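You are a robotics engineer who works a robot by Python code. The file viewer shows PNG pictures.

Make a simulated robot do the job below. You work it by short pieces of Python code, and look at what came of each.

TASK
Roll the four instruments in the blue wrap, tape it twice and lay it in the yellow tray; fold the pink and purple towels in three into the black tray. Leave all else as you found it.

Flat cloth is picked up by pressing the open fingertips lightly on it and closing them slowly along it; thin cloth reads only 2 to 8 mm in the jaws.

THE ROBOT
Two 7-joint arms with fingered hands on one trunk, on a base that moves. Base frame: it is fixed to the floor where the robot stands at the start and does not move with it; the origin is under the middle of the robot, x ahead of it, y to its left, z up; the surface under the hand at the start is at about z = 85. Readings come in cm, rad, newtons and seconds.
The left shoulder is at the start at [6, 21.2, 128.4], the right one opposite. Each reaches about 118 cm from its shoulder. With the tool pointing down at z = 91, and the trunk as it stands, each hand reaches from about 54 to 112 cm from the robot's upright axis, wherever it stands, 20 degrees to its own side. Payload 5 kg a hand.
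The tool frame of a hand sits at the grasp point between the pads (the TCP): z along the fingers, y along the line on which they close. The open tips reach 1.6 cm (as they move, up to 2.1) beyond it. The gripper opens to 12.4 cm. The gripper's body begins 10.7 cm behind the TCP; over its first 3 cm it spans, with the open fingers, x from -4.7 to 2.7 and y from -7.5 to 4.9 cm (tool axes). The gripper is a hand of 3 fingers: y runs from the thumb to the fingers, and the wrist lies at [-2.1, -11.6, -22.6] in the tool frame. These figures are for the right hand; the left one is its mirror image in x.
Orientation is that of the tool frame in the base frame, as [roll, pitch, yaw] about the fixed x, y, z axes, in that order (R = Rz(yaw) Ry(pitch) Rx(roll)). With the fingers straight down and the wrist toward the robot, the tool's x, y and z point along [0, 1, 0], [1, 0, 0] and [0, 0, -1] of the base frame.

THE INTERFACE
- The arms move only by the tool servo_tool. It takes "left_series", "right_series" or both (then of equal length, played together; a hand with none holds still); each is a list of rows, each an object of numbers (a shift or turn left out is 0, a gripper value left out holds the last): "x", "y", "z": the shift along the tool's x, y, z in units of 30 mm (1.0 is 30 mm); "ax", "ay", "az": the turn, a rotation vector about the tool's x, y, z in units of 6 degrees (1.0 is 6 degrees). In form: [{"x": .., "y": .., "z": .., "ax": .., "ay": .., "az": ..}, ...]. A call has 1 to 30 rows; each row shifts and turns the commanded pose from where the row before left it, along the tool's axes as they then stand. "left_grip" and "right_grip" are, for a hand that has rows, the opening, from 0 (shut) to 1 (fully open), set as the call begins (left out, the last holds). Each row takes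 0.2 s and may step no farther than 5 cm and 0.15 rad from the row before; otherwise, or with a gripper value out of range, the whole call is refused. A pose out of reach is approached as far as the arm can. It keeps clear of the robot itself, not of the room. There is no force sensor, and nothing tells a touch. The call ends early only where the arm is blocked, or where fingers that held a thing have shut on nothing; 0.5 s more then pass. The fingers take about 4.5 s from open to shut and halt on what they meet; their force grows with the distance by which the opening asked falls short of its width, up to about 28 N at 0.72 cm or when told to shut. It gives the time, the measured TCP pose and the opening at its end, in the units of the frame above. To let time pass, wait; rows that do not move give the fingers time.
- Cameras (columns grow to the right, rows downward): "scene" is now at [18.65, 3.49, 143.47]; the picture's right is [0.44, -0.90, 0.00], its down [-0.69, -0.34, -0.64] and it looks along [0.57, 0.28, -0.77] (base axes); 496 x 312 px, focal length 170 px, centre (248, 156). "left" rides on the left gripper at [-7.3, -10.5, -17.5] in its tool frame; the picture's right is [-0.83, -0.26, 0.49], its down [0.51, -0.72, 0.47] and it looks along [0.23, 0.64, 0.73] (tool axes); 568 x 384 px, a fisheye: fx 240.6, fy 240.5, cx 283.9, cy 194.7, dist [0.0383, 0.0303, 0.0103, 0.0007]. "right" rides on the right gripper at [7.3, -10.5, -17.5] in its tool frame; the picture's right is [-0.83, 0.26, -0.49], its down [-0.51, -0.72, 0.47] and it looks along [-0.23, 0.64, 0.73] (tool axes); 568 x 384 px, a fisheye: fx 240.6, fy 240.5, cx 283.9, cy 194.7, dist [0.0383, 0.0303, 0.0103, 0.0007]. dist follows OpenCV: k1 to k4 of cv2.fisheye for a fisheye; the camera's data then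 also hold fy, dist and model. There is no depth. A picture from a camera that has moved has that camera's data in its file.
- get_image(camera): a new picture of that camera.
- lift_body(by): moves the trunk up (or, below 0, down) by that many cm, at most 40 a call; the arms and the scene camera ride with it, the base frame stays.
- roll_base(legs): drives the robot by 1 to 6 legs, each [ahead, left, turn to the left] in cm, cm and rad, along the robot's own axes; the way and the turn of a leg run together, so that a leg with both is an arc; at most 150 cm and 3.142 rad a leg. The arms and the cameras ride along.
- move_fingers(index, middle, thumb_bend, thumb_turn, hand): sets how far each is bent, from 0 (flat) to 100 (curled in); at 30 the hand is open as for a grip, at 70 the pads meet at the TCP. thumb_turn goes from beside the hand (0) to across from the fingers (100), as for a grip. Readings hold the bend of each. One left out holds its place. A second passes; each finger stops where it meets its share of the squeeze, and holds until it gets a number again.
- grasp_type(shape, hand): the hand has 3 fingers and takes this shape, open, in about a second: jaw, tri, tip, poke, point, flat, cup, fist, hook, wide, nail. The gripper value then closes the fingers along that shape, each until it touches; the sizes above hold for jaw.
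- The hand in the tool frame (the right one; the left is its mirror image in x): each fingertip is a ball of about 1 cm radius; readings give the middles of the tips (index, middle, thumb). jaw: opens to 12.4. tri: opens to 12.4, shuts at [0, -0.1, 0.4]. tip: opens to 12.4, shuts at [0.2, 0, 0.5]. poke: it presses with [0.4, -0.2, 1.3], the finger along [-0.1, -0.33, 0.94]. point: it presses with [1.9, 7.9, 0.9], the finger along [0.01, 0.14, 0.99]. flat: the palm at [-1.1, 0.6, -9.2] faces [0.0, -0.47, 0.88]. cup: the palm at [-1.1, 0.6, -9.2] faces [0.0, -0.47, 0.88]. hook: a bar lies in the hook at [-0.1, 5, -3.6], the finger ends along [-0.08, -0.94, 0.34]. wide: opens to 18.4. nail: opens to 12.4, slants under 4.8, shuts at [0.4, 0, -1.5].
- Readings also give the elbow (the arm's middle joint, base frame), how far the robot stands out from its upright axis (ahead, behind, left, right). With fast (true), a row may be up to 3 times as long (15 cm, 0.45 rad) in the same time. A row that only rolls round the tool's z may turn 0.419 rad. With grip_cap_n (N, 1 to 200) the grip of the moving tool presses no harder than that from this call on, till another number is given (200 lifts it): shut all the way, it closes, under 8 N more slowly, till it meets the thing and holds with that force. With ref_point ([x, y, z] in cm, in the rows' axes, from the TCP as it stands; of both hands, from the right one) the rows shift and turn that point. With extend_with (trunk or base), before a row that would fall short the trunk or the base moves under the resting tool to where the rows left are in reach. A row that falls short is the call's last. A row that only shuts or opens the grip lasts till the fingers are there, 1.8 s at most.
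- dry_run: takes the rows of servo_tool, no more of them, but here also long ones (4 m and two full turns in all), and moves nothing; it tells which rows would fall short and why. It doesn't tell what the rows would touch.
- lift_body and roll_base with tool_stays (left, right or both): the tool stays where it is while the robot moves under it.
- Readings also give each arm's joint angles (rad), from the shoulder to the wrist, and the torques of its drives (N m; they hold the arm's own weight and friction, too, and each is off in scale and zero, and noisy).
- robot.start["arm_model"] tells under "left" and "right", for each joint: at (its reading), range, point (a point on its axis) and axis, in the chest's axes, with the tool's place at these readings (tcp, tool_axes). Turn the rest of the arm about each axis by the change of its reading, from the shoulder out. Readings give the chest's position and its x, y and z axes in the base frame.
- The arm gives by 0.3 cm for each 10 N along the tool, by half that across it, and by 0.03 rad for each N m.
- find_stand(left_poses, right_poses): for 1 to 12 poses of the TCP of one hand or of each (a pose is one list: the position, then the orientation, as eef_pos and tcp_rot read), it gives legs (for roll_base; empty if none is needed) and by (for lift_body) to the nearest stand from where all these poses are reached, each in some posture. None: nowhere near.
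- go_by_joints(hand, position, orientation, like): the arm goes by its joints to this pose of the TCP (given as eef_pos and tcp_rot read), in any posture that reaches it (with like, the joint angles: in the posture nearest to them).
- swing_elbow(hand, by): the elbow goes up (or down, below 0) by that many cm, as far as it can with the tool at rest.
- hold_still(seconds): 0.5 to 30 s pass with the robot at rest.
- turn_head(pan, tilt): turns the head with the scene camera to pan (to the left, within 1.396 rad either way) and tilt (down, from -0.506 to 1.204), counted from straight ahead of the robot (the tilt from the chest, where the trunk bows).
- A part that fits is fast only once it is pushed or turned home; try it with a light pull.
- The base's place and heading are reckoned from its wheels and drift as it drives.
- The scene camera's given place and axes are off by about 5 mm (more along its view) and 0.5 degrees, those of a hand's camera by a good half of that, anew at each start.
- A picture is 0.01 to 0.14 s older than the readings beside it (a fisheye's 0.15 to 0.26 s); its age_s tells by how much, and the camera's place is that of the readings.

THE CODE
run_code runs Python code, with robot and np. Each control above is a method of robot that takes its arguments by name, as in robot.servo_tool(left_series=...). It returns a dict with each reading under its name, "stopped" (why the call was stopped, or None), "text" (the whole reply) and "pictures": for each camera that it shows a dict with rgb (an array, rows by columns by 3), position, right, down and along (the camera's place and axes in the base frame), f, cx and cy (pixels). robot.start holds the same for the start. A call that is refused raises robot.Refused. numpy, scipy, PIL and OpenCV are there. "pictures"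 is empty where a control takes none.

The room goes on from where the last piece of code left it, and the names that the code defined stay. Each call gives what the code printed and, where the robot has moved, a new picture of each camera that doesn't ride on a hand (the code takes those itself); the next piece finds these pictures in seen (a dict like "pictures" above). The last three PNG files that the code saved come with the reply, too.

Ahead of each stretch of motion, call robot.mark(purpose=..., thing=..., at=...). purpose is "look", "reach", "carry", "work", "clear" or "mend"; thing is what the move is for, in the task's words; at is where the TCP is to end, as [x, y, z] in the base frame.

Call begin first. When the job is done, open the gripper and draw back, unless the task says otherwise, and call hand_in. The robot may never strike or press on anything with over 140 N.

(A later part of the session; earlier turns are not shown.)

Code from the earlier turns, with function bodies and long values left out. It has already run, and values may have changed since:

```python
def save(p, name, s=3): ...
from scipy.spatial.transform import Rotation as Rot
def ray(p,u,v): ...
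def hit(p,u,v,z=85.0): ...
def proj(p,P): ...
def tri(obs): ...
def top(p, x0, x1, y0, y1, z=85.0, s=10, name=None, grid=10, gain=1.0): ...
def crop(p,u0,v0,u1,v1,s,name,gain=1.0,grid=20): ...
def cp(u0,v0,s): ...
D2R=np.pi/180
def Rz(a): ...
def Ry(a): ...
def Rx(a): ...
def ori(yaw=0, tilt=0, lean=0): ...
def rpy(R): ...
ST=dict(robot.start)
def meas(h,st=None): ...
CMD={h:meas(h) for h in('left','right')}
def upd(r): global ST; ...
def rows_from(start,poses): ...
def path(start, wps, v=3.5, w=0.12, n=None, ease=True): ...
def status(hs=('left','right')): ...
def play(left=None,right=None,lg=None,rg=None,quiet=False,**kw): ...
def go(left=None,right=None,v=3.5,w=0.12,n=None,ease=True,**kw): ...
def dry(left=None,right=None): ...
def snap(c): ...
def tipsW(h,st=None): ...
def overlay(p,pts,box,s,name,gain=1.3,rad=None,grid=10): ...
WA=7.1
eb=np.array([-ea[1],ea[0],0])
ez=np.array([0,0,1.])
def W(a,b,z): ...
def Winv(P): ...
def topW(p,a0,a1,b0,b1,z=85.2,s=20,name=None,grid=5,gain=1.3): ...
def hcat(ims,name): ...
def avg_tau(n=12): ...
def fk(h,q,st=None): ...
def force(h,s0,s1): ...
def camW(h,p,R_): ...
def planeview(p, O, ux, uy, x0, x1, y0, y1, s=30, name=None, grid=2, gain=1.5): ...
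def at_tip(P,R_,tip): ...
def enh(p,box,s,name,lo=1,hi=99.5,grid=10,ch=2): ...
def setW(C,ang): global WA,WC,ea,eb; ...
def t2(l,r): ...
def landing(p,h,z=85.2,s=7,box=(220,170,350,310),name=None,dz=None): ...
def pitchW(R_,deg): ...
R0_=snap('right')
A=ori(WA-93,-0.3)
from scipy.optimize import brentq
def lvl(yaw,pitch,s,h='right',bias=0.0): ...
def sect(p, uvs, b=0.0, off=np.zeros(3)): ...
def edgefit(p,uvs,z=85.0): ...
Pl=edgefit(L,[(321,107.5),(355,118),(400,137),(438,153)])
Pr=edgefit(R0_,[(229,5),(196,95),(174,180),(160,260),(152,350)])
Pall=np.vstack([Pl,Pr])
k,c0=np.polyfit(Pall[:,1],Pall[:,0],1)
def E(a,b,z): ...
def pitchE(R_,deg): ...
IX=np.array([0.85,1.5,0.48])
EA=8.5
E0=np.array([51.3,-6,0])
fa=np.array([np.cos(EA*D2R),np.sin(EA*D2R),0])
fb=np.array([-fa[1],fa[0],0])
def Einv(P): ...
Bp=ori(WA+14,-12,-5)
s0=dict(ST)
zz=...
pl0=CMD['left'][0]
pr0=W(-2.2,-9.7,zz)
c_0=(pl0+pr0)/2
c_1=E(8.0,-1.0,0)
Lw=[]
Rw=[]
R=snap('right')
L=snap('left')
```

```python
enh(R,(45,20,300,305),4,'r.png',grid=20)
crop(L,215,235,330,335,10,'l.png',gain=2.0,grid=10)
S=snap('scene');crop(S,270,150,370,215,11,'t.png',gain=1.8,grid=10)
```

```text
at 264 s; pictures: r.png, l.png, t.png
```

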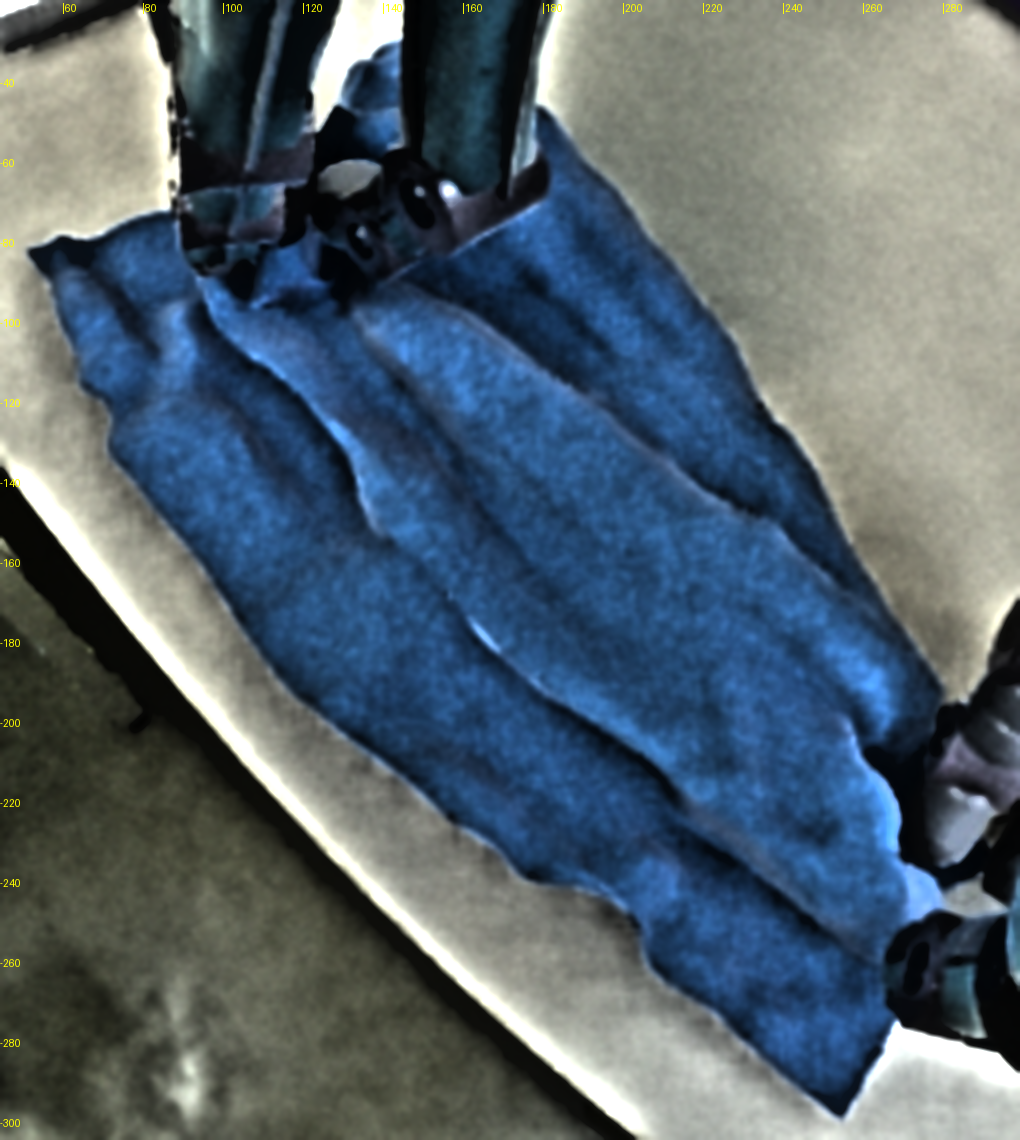

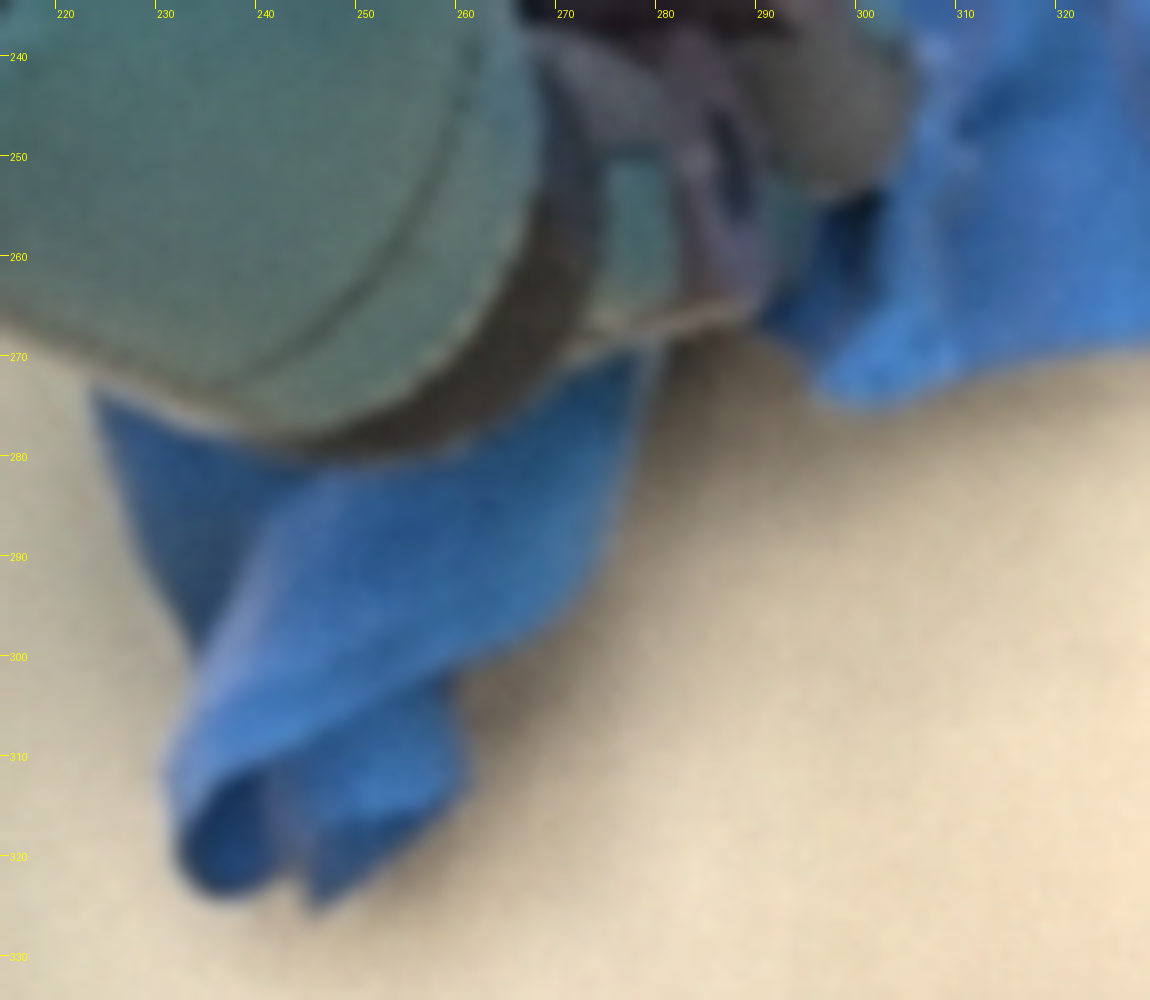

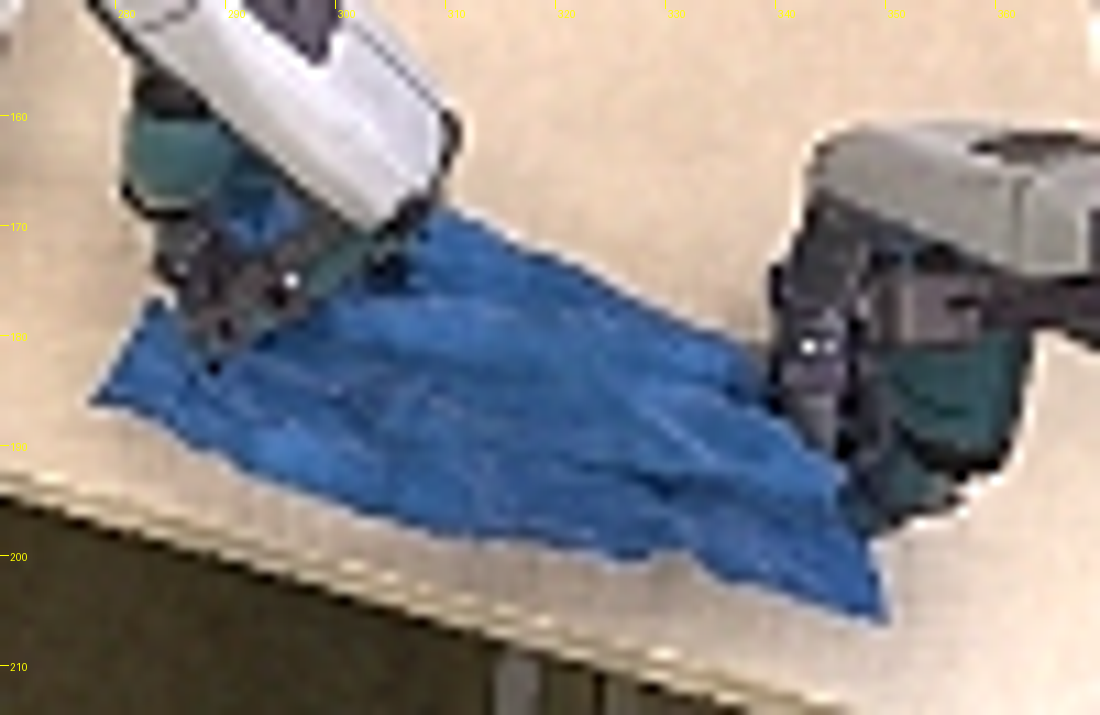

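```python
robot.mark(purpose='mend',thing='blue wrap',at=list(W(3,0,87)))
pL,RL=CMD['left'];pR,RR=CMD['right']
play(left=[(pL,RL),(pL+[0,0,.5],RL),(pL+[0,0,2],RL)],right=[(pR+[0,0,1],RR),(pR+[0,0,2],RR),(pR+[0,0,2.5],RR)],lg=0.12,quiet=True)
TH=np.array([0,-3.3,0.33]);Ra=ori(WA-20,22);Rb=ori(WA+20,22)
go(left=[(W(7.5,10.5,90.3),ori(WA-55,10)),at_tip(W(5.3,11.2,88.2),Ra,TH)],right=[at_tip(W(4.7,-11.7,88.2),Rb,TH)],lg=0.36,rg=0.36,w=0.135,quiet=True)
R=snap('right');L=snap('left')
save(R,'r.png',2);save(L,'l.png',2)
hcat([topW(L,-4,20,-17,17,85.1,18,gain=1.7),topW(R,-4,20,-17,17,85.1,18,gain=1.7)],'t.png')
for h in('left','right'):print(h,[Winv(t).round(2) for t in tipsW(h)])
```

```text
left [array([10.67,  8.4 , 90.42]), array([11.66, 10.52, 90.38]), array([ 5.37, 11.21, 88.25])]
right [array([10.07, -8.87, 90.44]), array([ 10.87, -11.21,  90.4 ]), array([  4.62, -11.92,  88.09])]
at 268 s; pictures: scene, r.png, l.png, t.png
```

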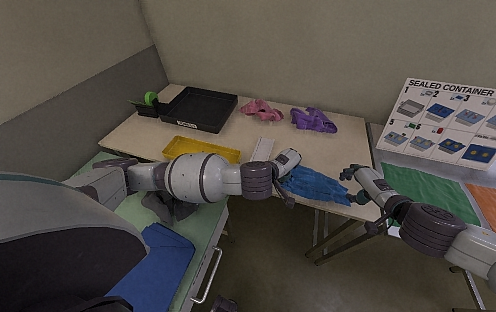

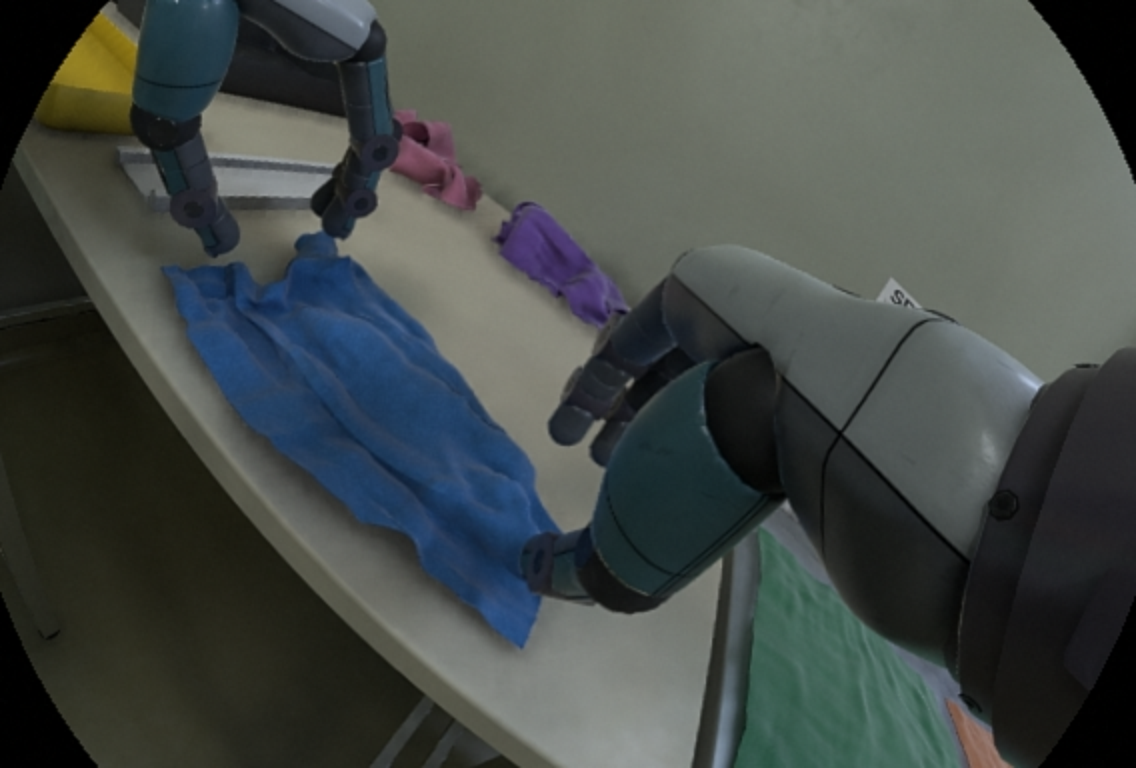

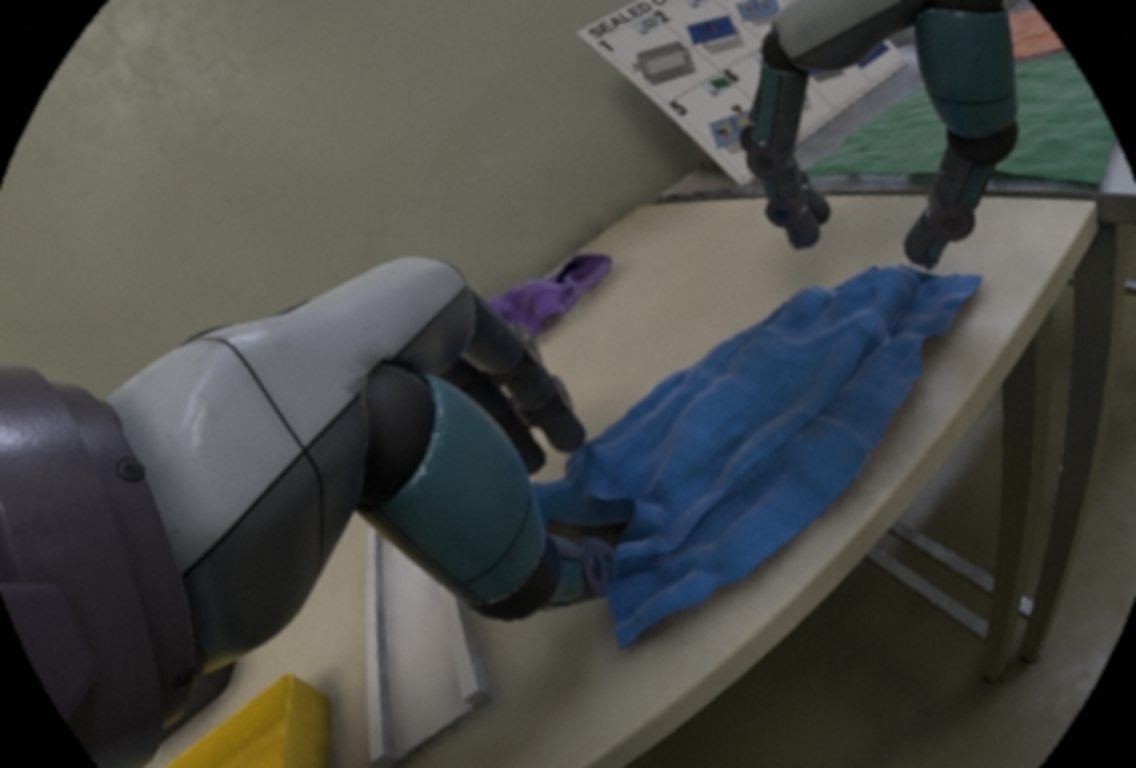

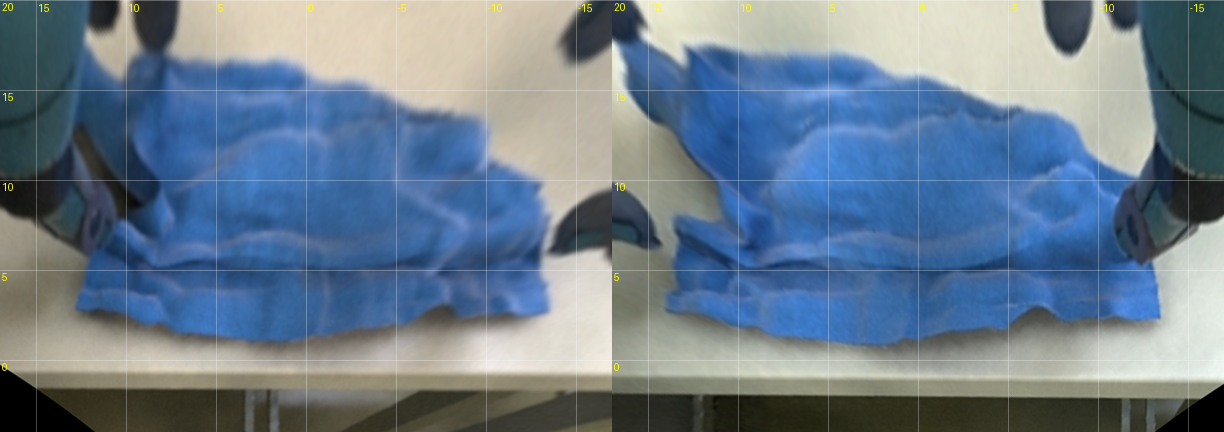

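```python
def TA(h,a,b,z,R_): return at_tip(W(a,b,z),R_,TH)
go(left=[TA('l',5.1,11.2,86.5,Ra)],right=[TA('r',4.8,-11.9,86.5,Rb)],n=2,quiet=True);s0=dict(ST)
go(left=[TA('l',5.1,11.2,86.0,Ra)],right=[TA('r',4.8,-11.9,85.95,Rb)],n=1,quiet=True)
print(force('left',s0,ST),force('right',s0,ST),[round(meas(h)[0][2]-CMD[h][0][2],2) for h in('left','right')])
go(left=[TA('l',-0.2,11.4,86.0,Ra)],right=[TA('r',-0.5,-12.0,85.95,Rb)],v=1.2,quiet=True)
GA=ori(WA-20,45);GB=ori(WA+20,45)
go(left=[TA('l',-0.6,11.4,87.2,ori(WA-20,25)),TA('l',-4.5,11.0,86.8,ori(WA-20,35)),TA('l',-5.0,10.8,83.5,GA)],right=[TA('r',-0.9,-12,87.2,ori(WA+20,25)),TA('r',-4.8,-11.6,86.8,ori(WA+20,35)),TA('r',-5.3,-11.4,83.5,GB)],v=2.0)
R=snap('right');L=snap('left')
save(R,'r.png',2);save(L,'l.png',2)
for h in('left','right'):print(h,[Winv(t).round(2) for t in tipsW(h)])
```

```text
[-0.9  0.3  4.8] [-1.3 -2.1  5.6] [np.float64(0.11), np.float64(0.22)]
left t 273.9 pos [46.97  3.59 85.97] err [ 0.15  0.07 -0.1 ] rot err [ 0.3 -0.1  0.2] w 4.58 tips [[-0.81, 3.21, 0.47], [1.51, 3.24, 0.54], [0.0, -3.31, 0.38]] 
   q [0.597, 0.813, -1.271, 2.395, -0.984, -1.197, 1.433] tau [12.6, 12.55, 7.06, 13.95, -1.67, 0.18, 0.28] elbow [13.89, 53.61, 93.9] bend [56.0, 56.0, 55.0, 100.0]
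right t 273.9 pos [ 49.59 -17.11  86.03] err [ 0.   -0.05 -0.04] rot err [-0.2 -0.1  0.1] w 4.47 tips [[0.87, 3.17, 0.52], [-1.6, 3.11, 0.55], [0.04, -3.38, 0.37]] 
   q [1.314, 1.293, -1.922, 2.337, -1.173, -0.857, 2.11] tau [17.53, 10.97, 10.65, 14.32, -1.65, -0.66, 0.38] elbow [18.2, -66.3, 117.4] bend [56.0, 56.0, 56.0, 100.0]
left [array([-0.7 ,  8.47, 87.9 ]), array([ 0.16, 10.63, 87.89]), array([-4.81, 10.84, 83.36])]
right [array([-1.19, -9.01, 87.9 ]), array([ -0.36, -11.34,  87.85]), array([ -5.34, -11.44,  83.38])]
at 274 s; pictures: scene, r.png, l.png
```

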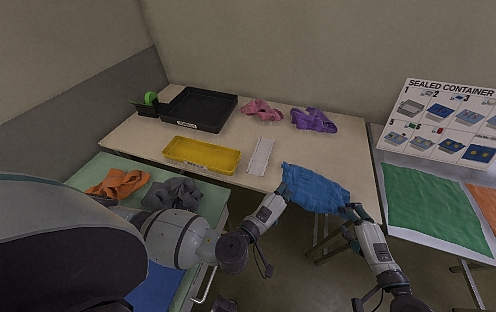

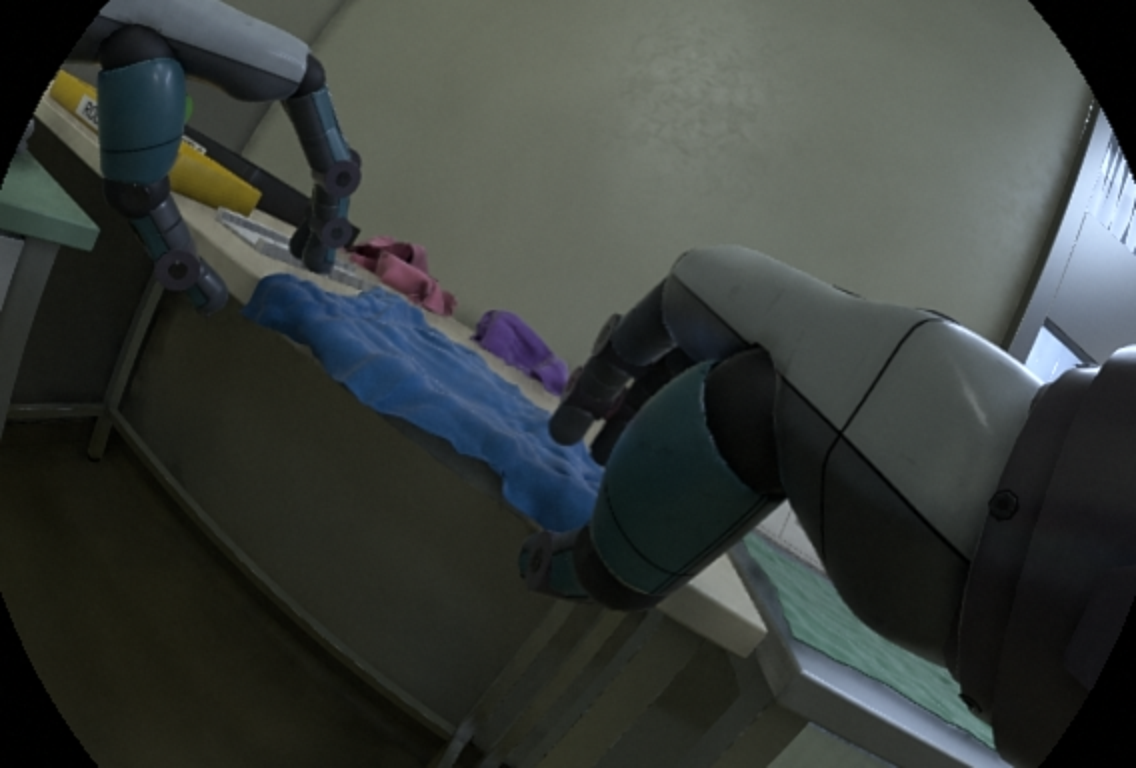

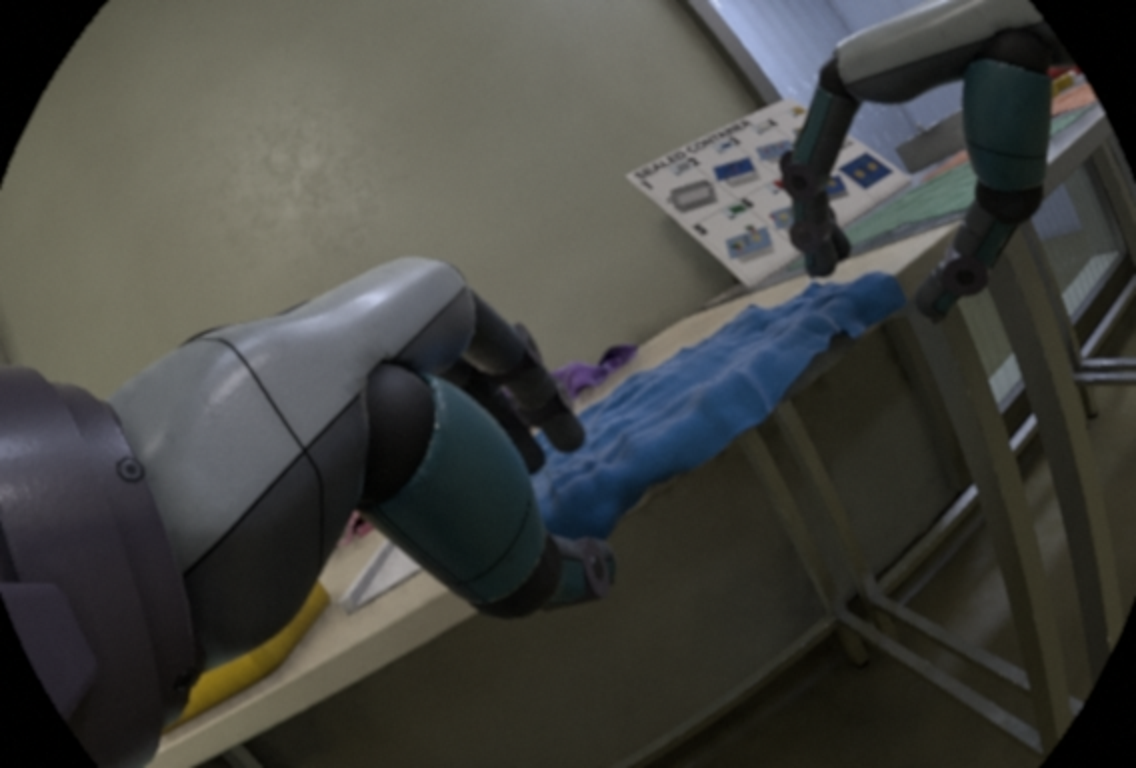

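```python
robot.mark(purpose='mend',thing='blue wrap',at=list(CMD['left'][0]))
r=upd(robot.swing_elbow(hand='left',by=12));status(['left'])
R=snap('right');L=snap('left')
crop(R,100,120,310,290,6,'r.png',gain=2.0,grid=10);crop(L,255,115,485,290,5,'l.png',gain=2.0,grid=10)
S=snap('scene');crop(S,265,155,375,235,10,'t.png',gain=1.8,grid=10)
```

```text
left t 276.6 pos [46.92  3.54 85.94] err [ 0.1   0.02 -0.13] rot err [0.1 0.1 0.2] w 4.58 tips [[-0.81, 3.21, 0.47], [1.51, 3.24, 0.54], [0.0, -3.31, 0.38]] 
   q [1.401, 0.728, -2.143, 2.393, -0.845, -1.691, 1.813] tau [21.32, 5.04, 9.34, 11.45, -1.69, -0.47, 0.37] elbow [36.69, 50.79, 106.41] bend [56.0, 56.0, 55.0, 100.0]
at 277 s; pictures: scene, r.png, l.png, t.png
```

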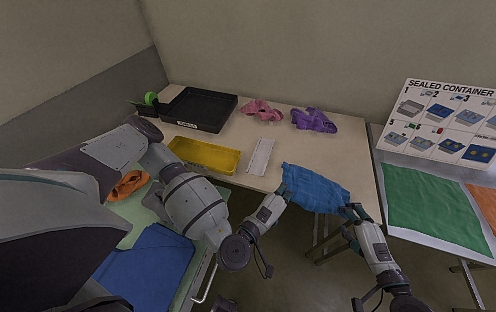

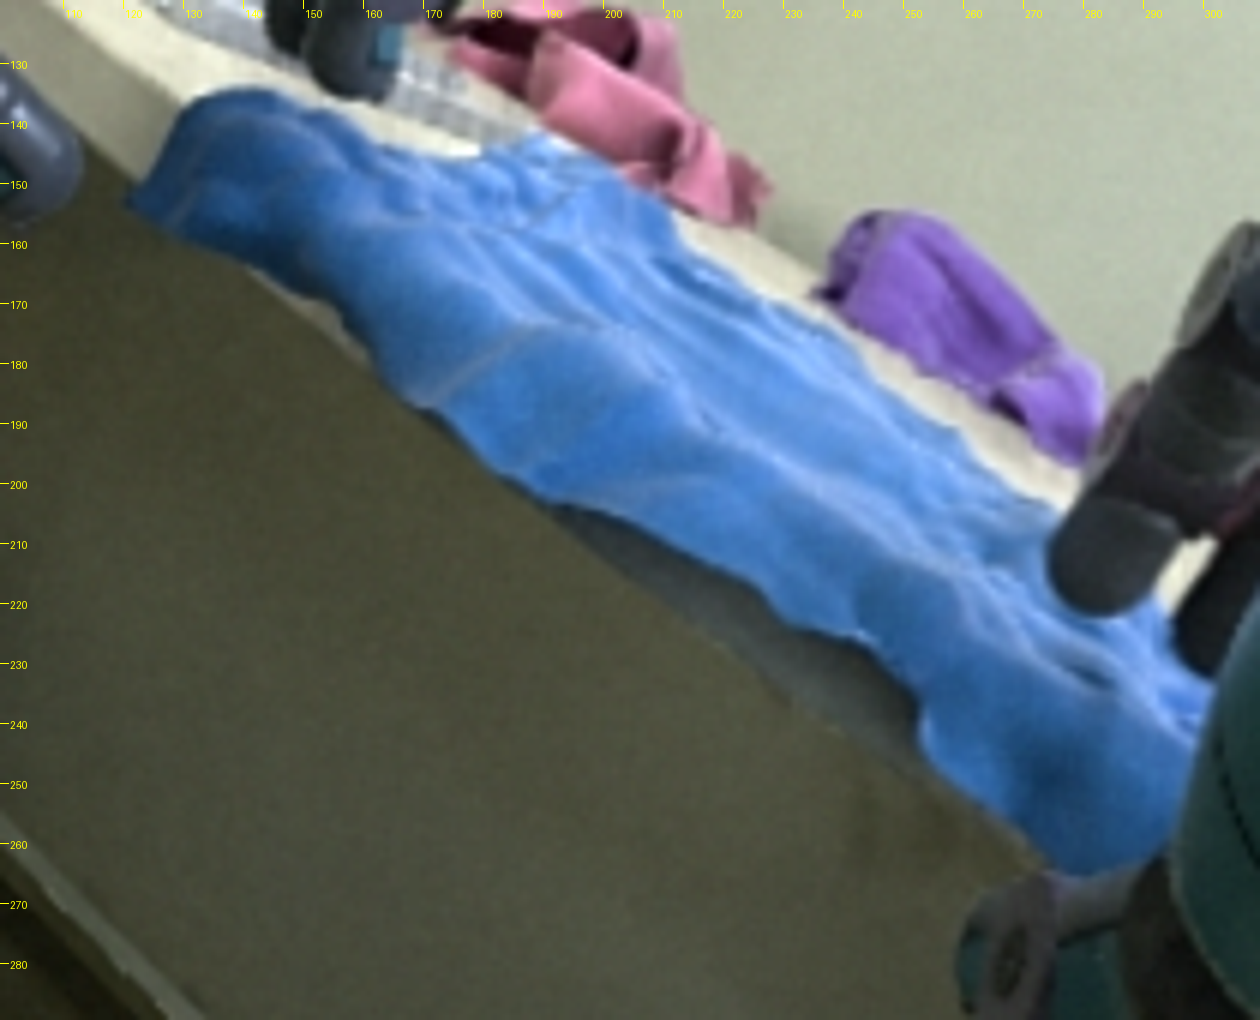

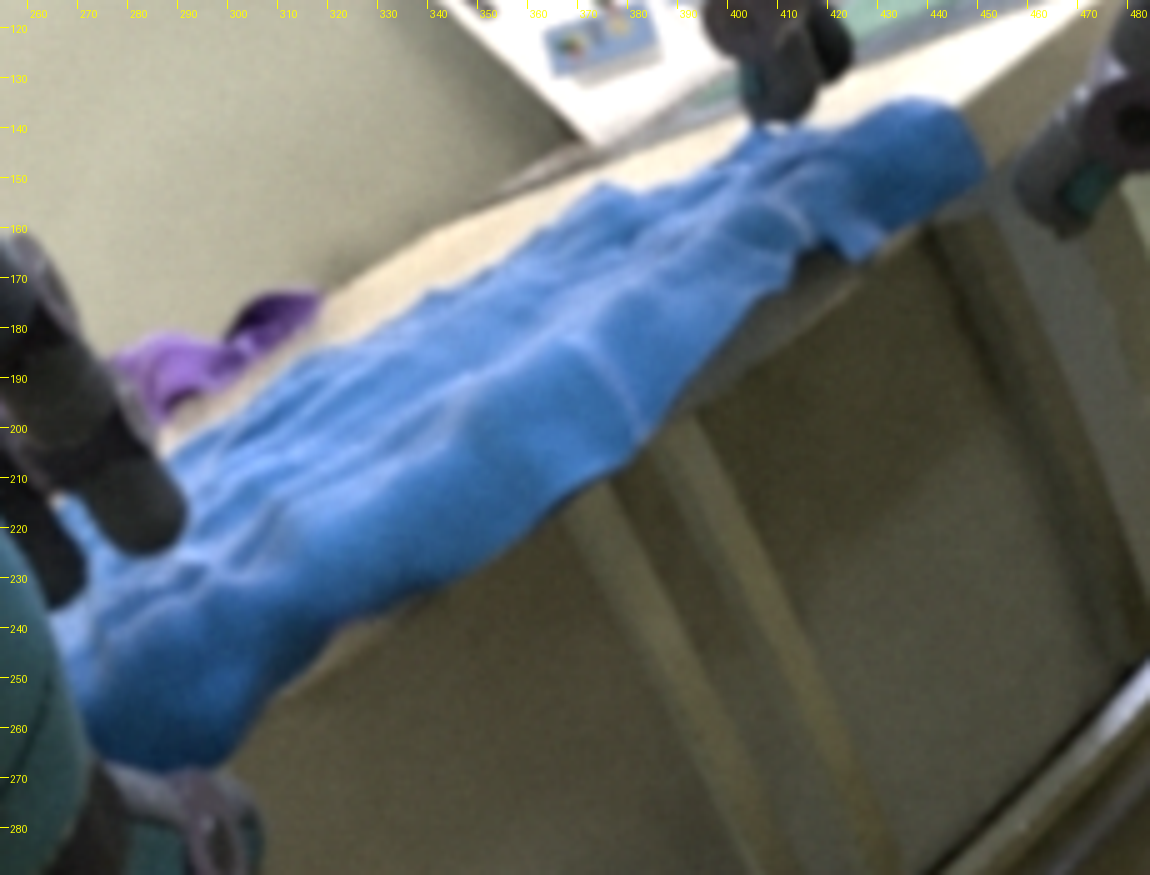

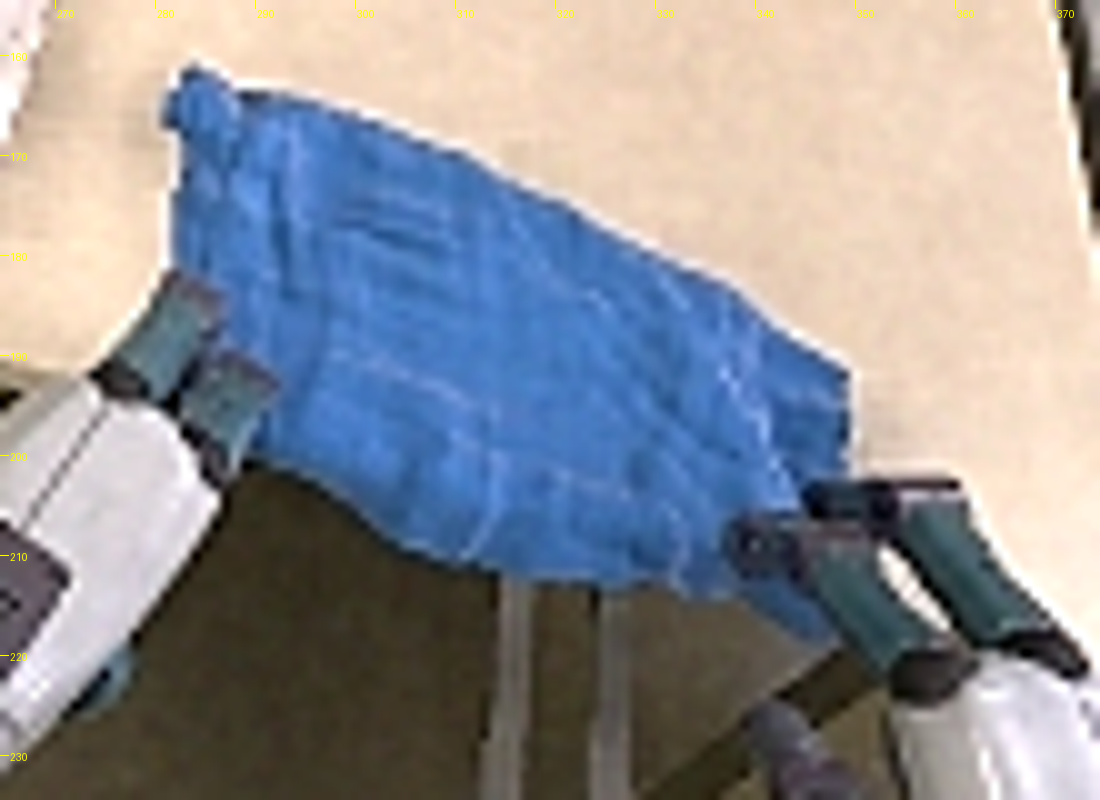

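```python
for n,l,r in [('crest',(383,203),(194,203)),('crest2',(351,227),(170,187)),('lobe',(427,166),(253,244)),('notch',(414,162),(244,226)),('x',(322,238),(154,170)),('y',(409,172),(230,223))]:
    print(n,t2(l,r))
print('R bottom edge of top', [Winv(hit(R,u,v,82.7)).round(1) for u,v in[(330,306),(375,329),(215,225)]])
hcat([planeview(R,W(-1.5,0,85),-eb,-ez,-16,16,-5,6,s=38,grid=2,gain=2.0)],'r.png')
hcat([planeview(L,W(-1.5,0,85),-eb,-ez,-16,16,-5,6,s=38,grid=2,gain=2.0)],'l.png')
print(Winv(L['position']),Winv(R['position']))
```

```text
crest (array([-2.34, -0.56, 83.5 ]), array([0.26, 0.26]))
crest2 (array([-1.44,  3.4 , 83.08]), array([0.17, 0.17]))
lobe (array([-2.04, -7.97, 83.56]), array([0.23, 0.23]))
notch (array([-2.39, -6.35, 84.81]), array([0.08, 0.08]))
x (array([-1.32,  6.5 , 83.66]), array([0.02, 0.02]))
y (array([-2.53, -5.03, 84.3 ]), array([0.07, 0.07]))
R bottom edge of top [array([ -2. , -17.8,  82.7]), array([ -1.1, -23.8,  82.7]), array([-0.8, -3.3, 82.7])]
[-24.05725379   9.92490503  90.83      ] [-24.58967946 -10.551311    91.        ]
at 277 s; pictures: r.png, l.png
```

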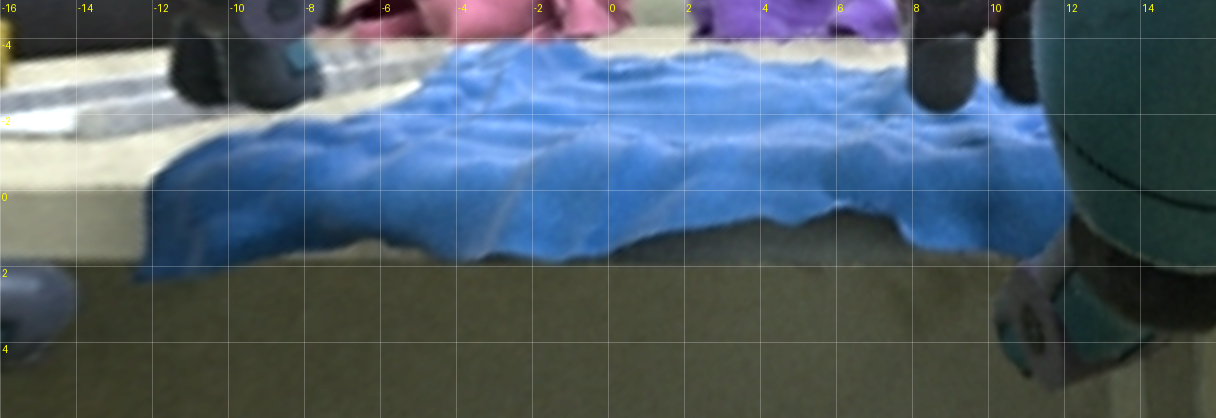

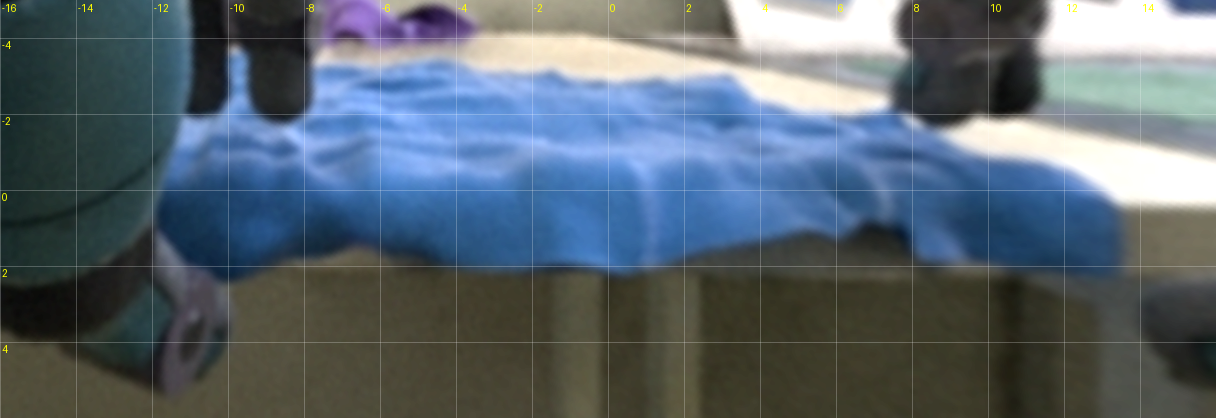

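```python
robot.mark(purpose='mend',thing='edge of the blue wrap',at=list(W(0,0,86.5)))
Lp=[(-3.6,10.6,81.6),(-1.5,10.6,81.5),(-1.65,10.6,82.1),(-2.05,10.6,82.8),(-2.15,10.6,83.7),(-2.15,10.6,84.6)]
Rp=[(-4.2,-8,82.3),(-2.2,-6.3,82.3),(-2.15,-6.3,83.2),(-2.15,-6.8,84.1),(-2.15,-8.3,84.5),(-2.15,-10.0,84.6)]
go(left=[TA('l',*Lp[0],GA),TA('l',*Lp[1],GA)],right=[TA('r',*Rp[0],GB),TA('r',*Rp[1],GB)],v=1.5,quiet=True)
play(left=[TA('l',*p,GA) for p in Lp[2:]],right=[TA('r',*p,GB) for p in Rp[2:]])
R=snap('right');L=snap('left')
crop(R,90,110,330,300,5,'r.png',gain=2.0,grid=10);crop(L,245,110,485,300,5,'l.png',gain=2.0,grid=10)
for h in('left','right'):print(h,[Winv(t).round(2) for t in tipsW(h)])
```

```text
left t 279.3 pos [49.79  3.73 87.06] err [ 0.13 -0.02 -0.11] rot err [0.2 0.2 0.2] w 4.59 tips [[-0.81, 3.21, 0.47], [1.51, 3.24, 0.54], [0.0, -3.31, 0.38]] 
   q [1.398, 0.77, -2.051, 2.388, -0.796, -1.607, 1.787] tau [22.66, 7.52, 10.12, 10.11, -1.96, -0.42, 0.5] elbow [35.8, 52.2, 106.99] bend [56.0, 56.0, 55.0, 100.0]
right t 279.3 pos [ 52.4  -15.27  87.18] err [-0.1  -0.06  0.01] rot err [-0.3  0.   0.2] w 4.47 tips [[0.87, 3.17, 0.52], [-1.6, 3.11, 0.55], [0.04, -3.38, 0.37]] 
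   q [1.361, 1.246, -1.897, 2.33, -1.065, -0.841, 2.051] tau [18.9, 10.41, 11.98, 14.6, -1.81, -0.65, 0.36] elbow [20.51, -65.39, 116.8] bend [56.0, 56.0, 56.0, 100.0]
left [array([ 2.12,  8.2 , 88.99]), array([ 2.98, 10.35, 88.96]), array([-2.01, 10.56, 84.46])]
right [array([ 1.87, -7.6 , 89.04]), array([ 2.7 , -9.93, 88.99]), array([ -2.3 , -10.04,  84.53])]
at 279 s; pictures: scene, r.png, l.png
```

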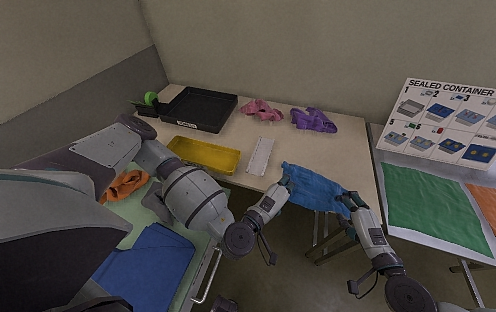

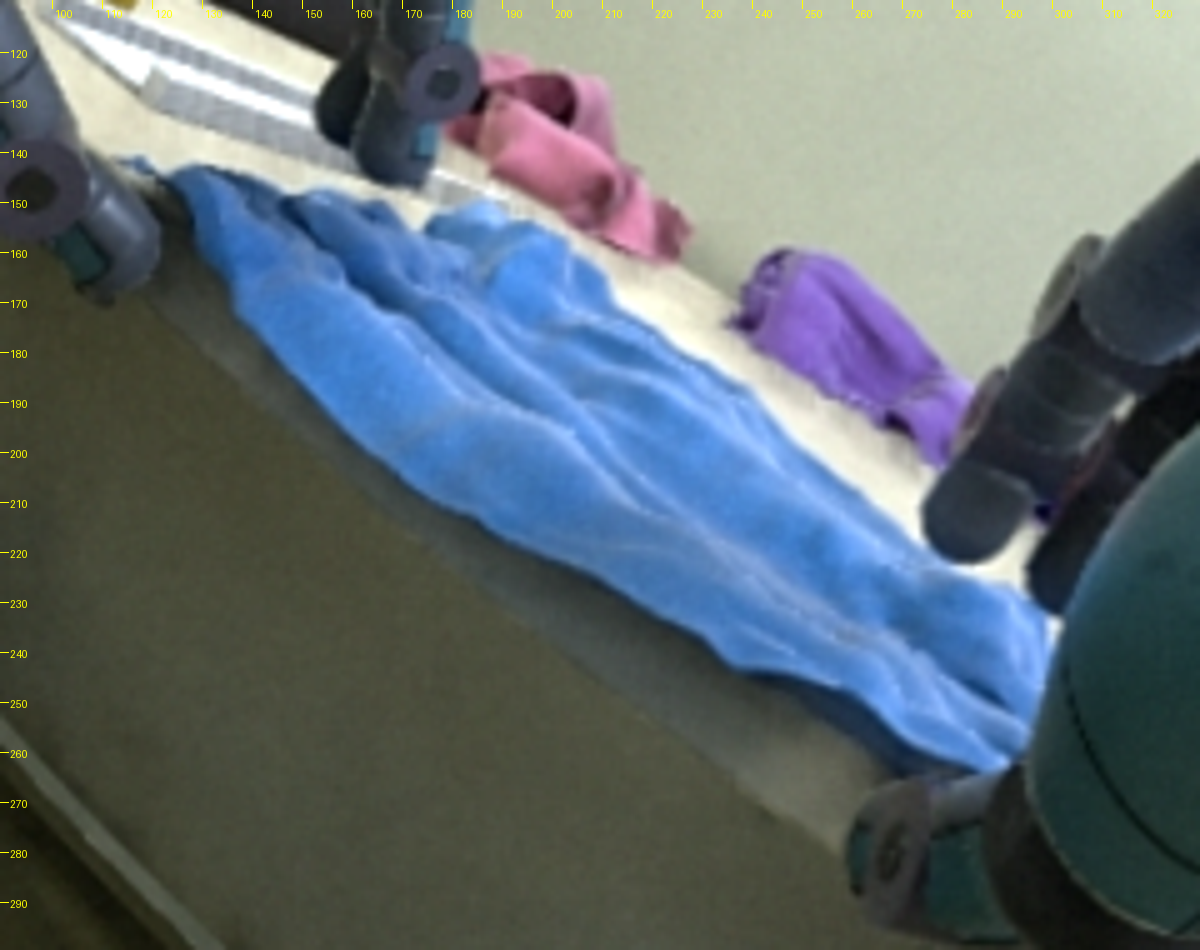

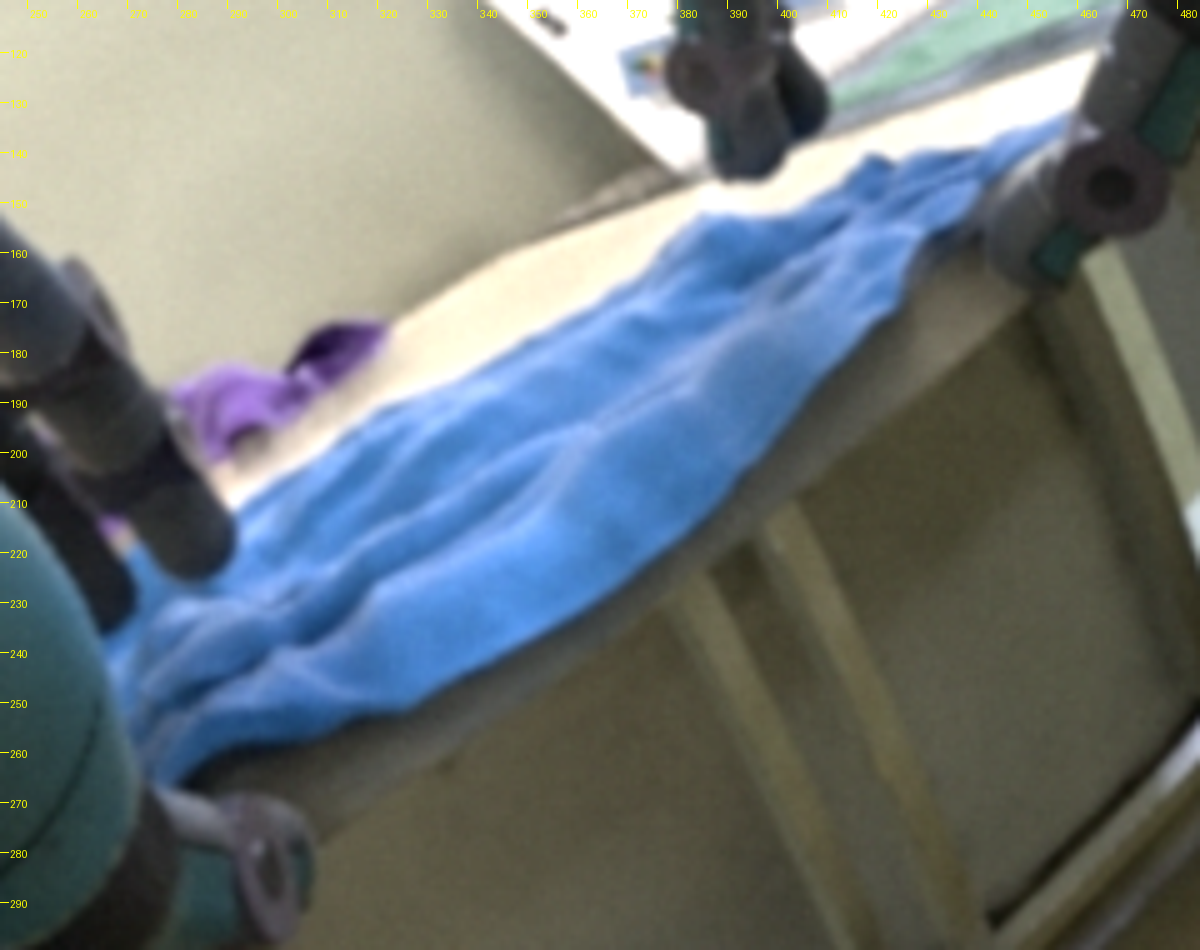

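```python
def thumb_pose(P,yaw,tilt,span): return at_tip(P,ori(yaw,tilt),np.array([0,-span/2-0.05,0.35]))
def edge_pinch_rows(b,yaw,at=-2.15,zf=86.0,s0=5.6,z0=84.3,z1=84.5):
    ss=list(np.arange(s0,2.3,-0.55))+[2.3,2.3];out=[]
    for i,s in enumerate(ss):
        zt=z0+(z1-z0)*(s0-s)/(s0-2.3)
        t=brentq(lambda t:(ori(yaw,t)@np.array([0,s,0.16]))[2]-(zf-zt),0,70)
        out.append(thumb_pose(W(at,b,zt),yaw,t,s))
    return out
PL=edge_pinch_rows(10.6,WA-20,zf=86.05,z0=84.35,z1=84.55);PR=edge_pinch_rows(-10.4,WA+20,at=-2.1,zf=85.95,z0=84.3,z1=84.45)
s0=dict(ST)
go(left=[PL[0]],right=[PR[0]],lg=0.285,rg=0.285,n=5,quiet=True)
print([round(meas(h)[0][2]-CMD[h][0][2],2) for h in('left','right')])
for h in('left','right'):print(h,[Winv(t).round(2) for t in tipsW(h)])
R=snap('right');L=snap('left')
crop(R,90,90,330,300,5,'r.png',gain=2.0,grid=10);crop(L,245,90,485,300,5,'l.png',gain=2.0,grid=10)
for P_ in(PL,PR):
    print([round(float((Rot.from_matrix(a[1]).inv()*Rot.from_matrix(b[1])).magnitude()),3) for a,b in zip(P_[:-1],P_[1:])])
```

```text
[np.float64(-0.02), np.float64(0.03)]
left [array([ 2.65,  8.03, 85.95]), array([ 3.58, 10.17, 86.08]), array([-2.08, 10.65, 84.38])]
right [array([ 2.58, -7.76, 86.02]), array([  3.56, -10.05,  86.13]), array([ -2.1 , -10.45,  84.43])]
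[0.031, 0.039, 0.05, 0.068, 0.098, 0.155, 0.0]
[0.032, 0.04, 0.051, 0.07, 0.1, 0.158, 0.0]
at 281 s; pictures: scene, r.png, l.png
```

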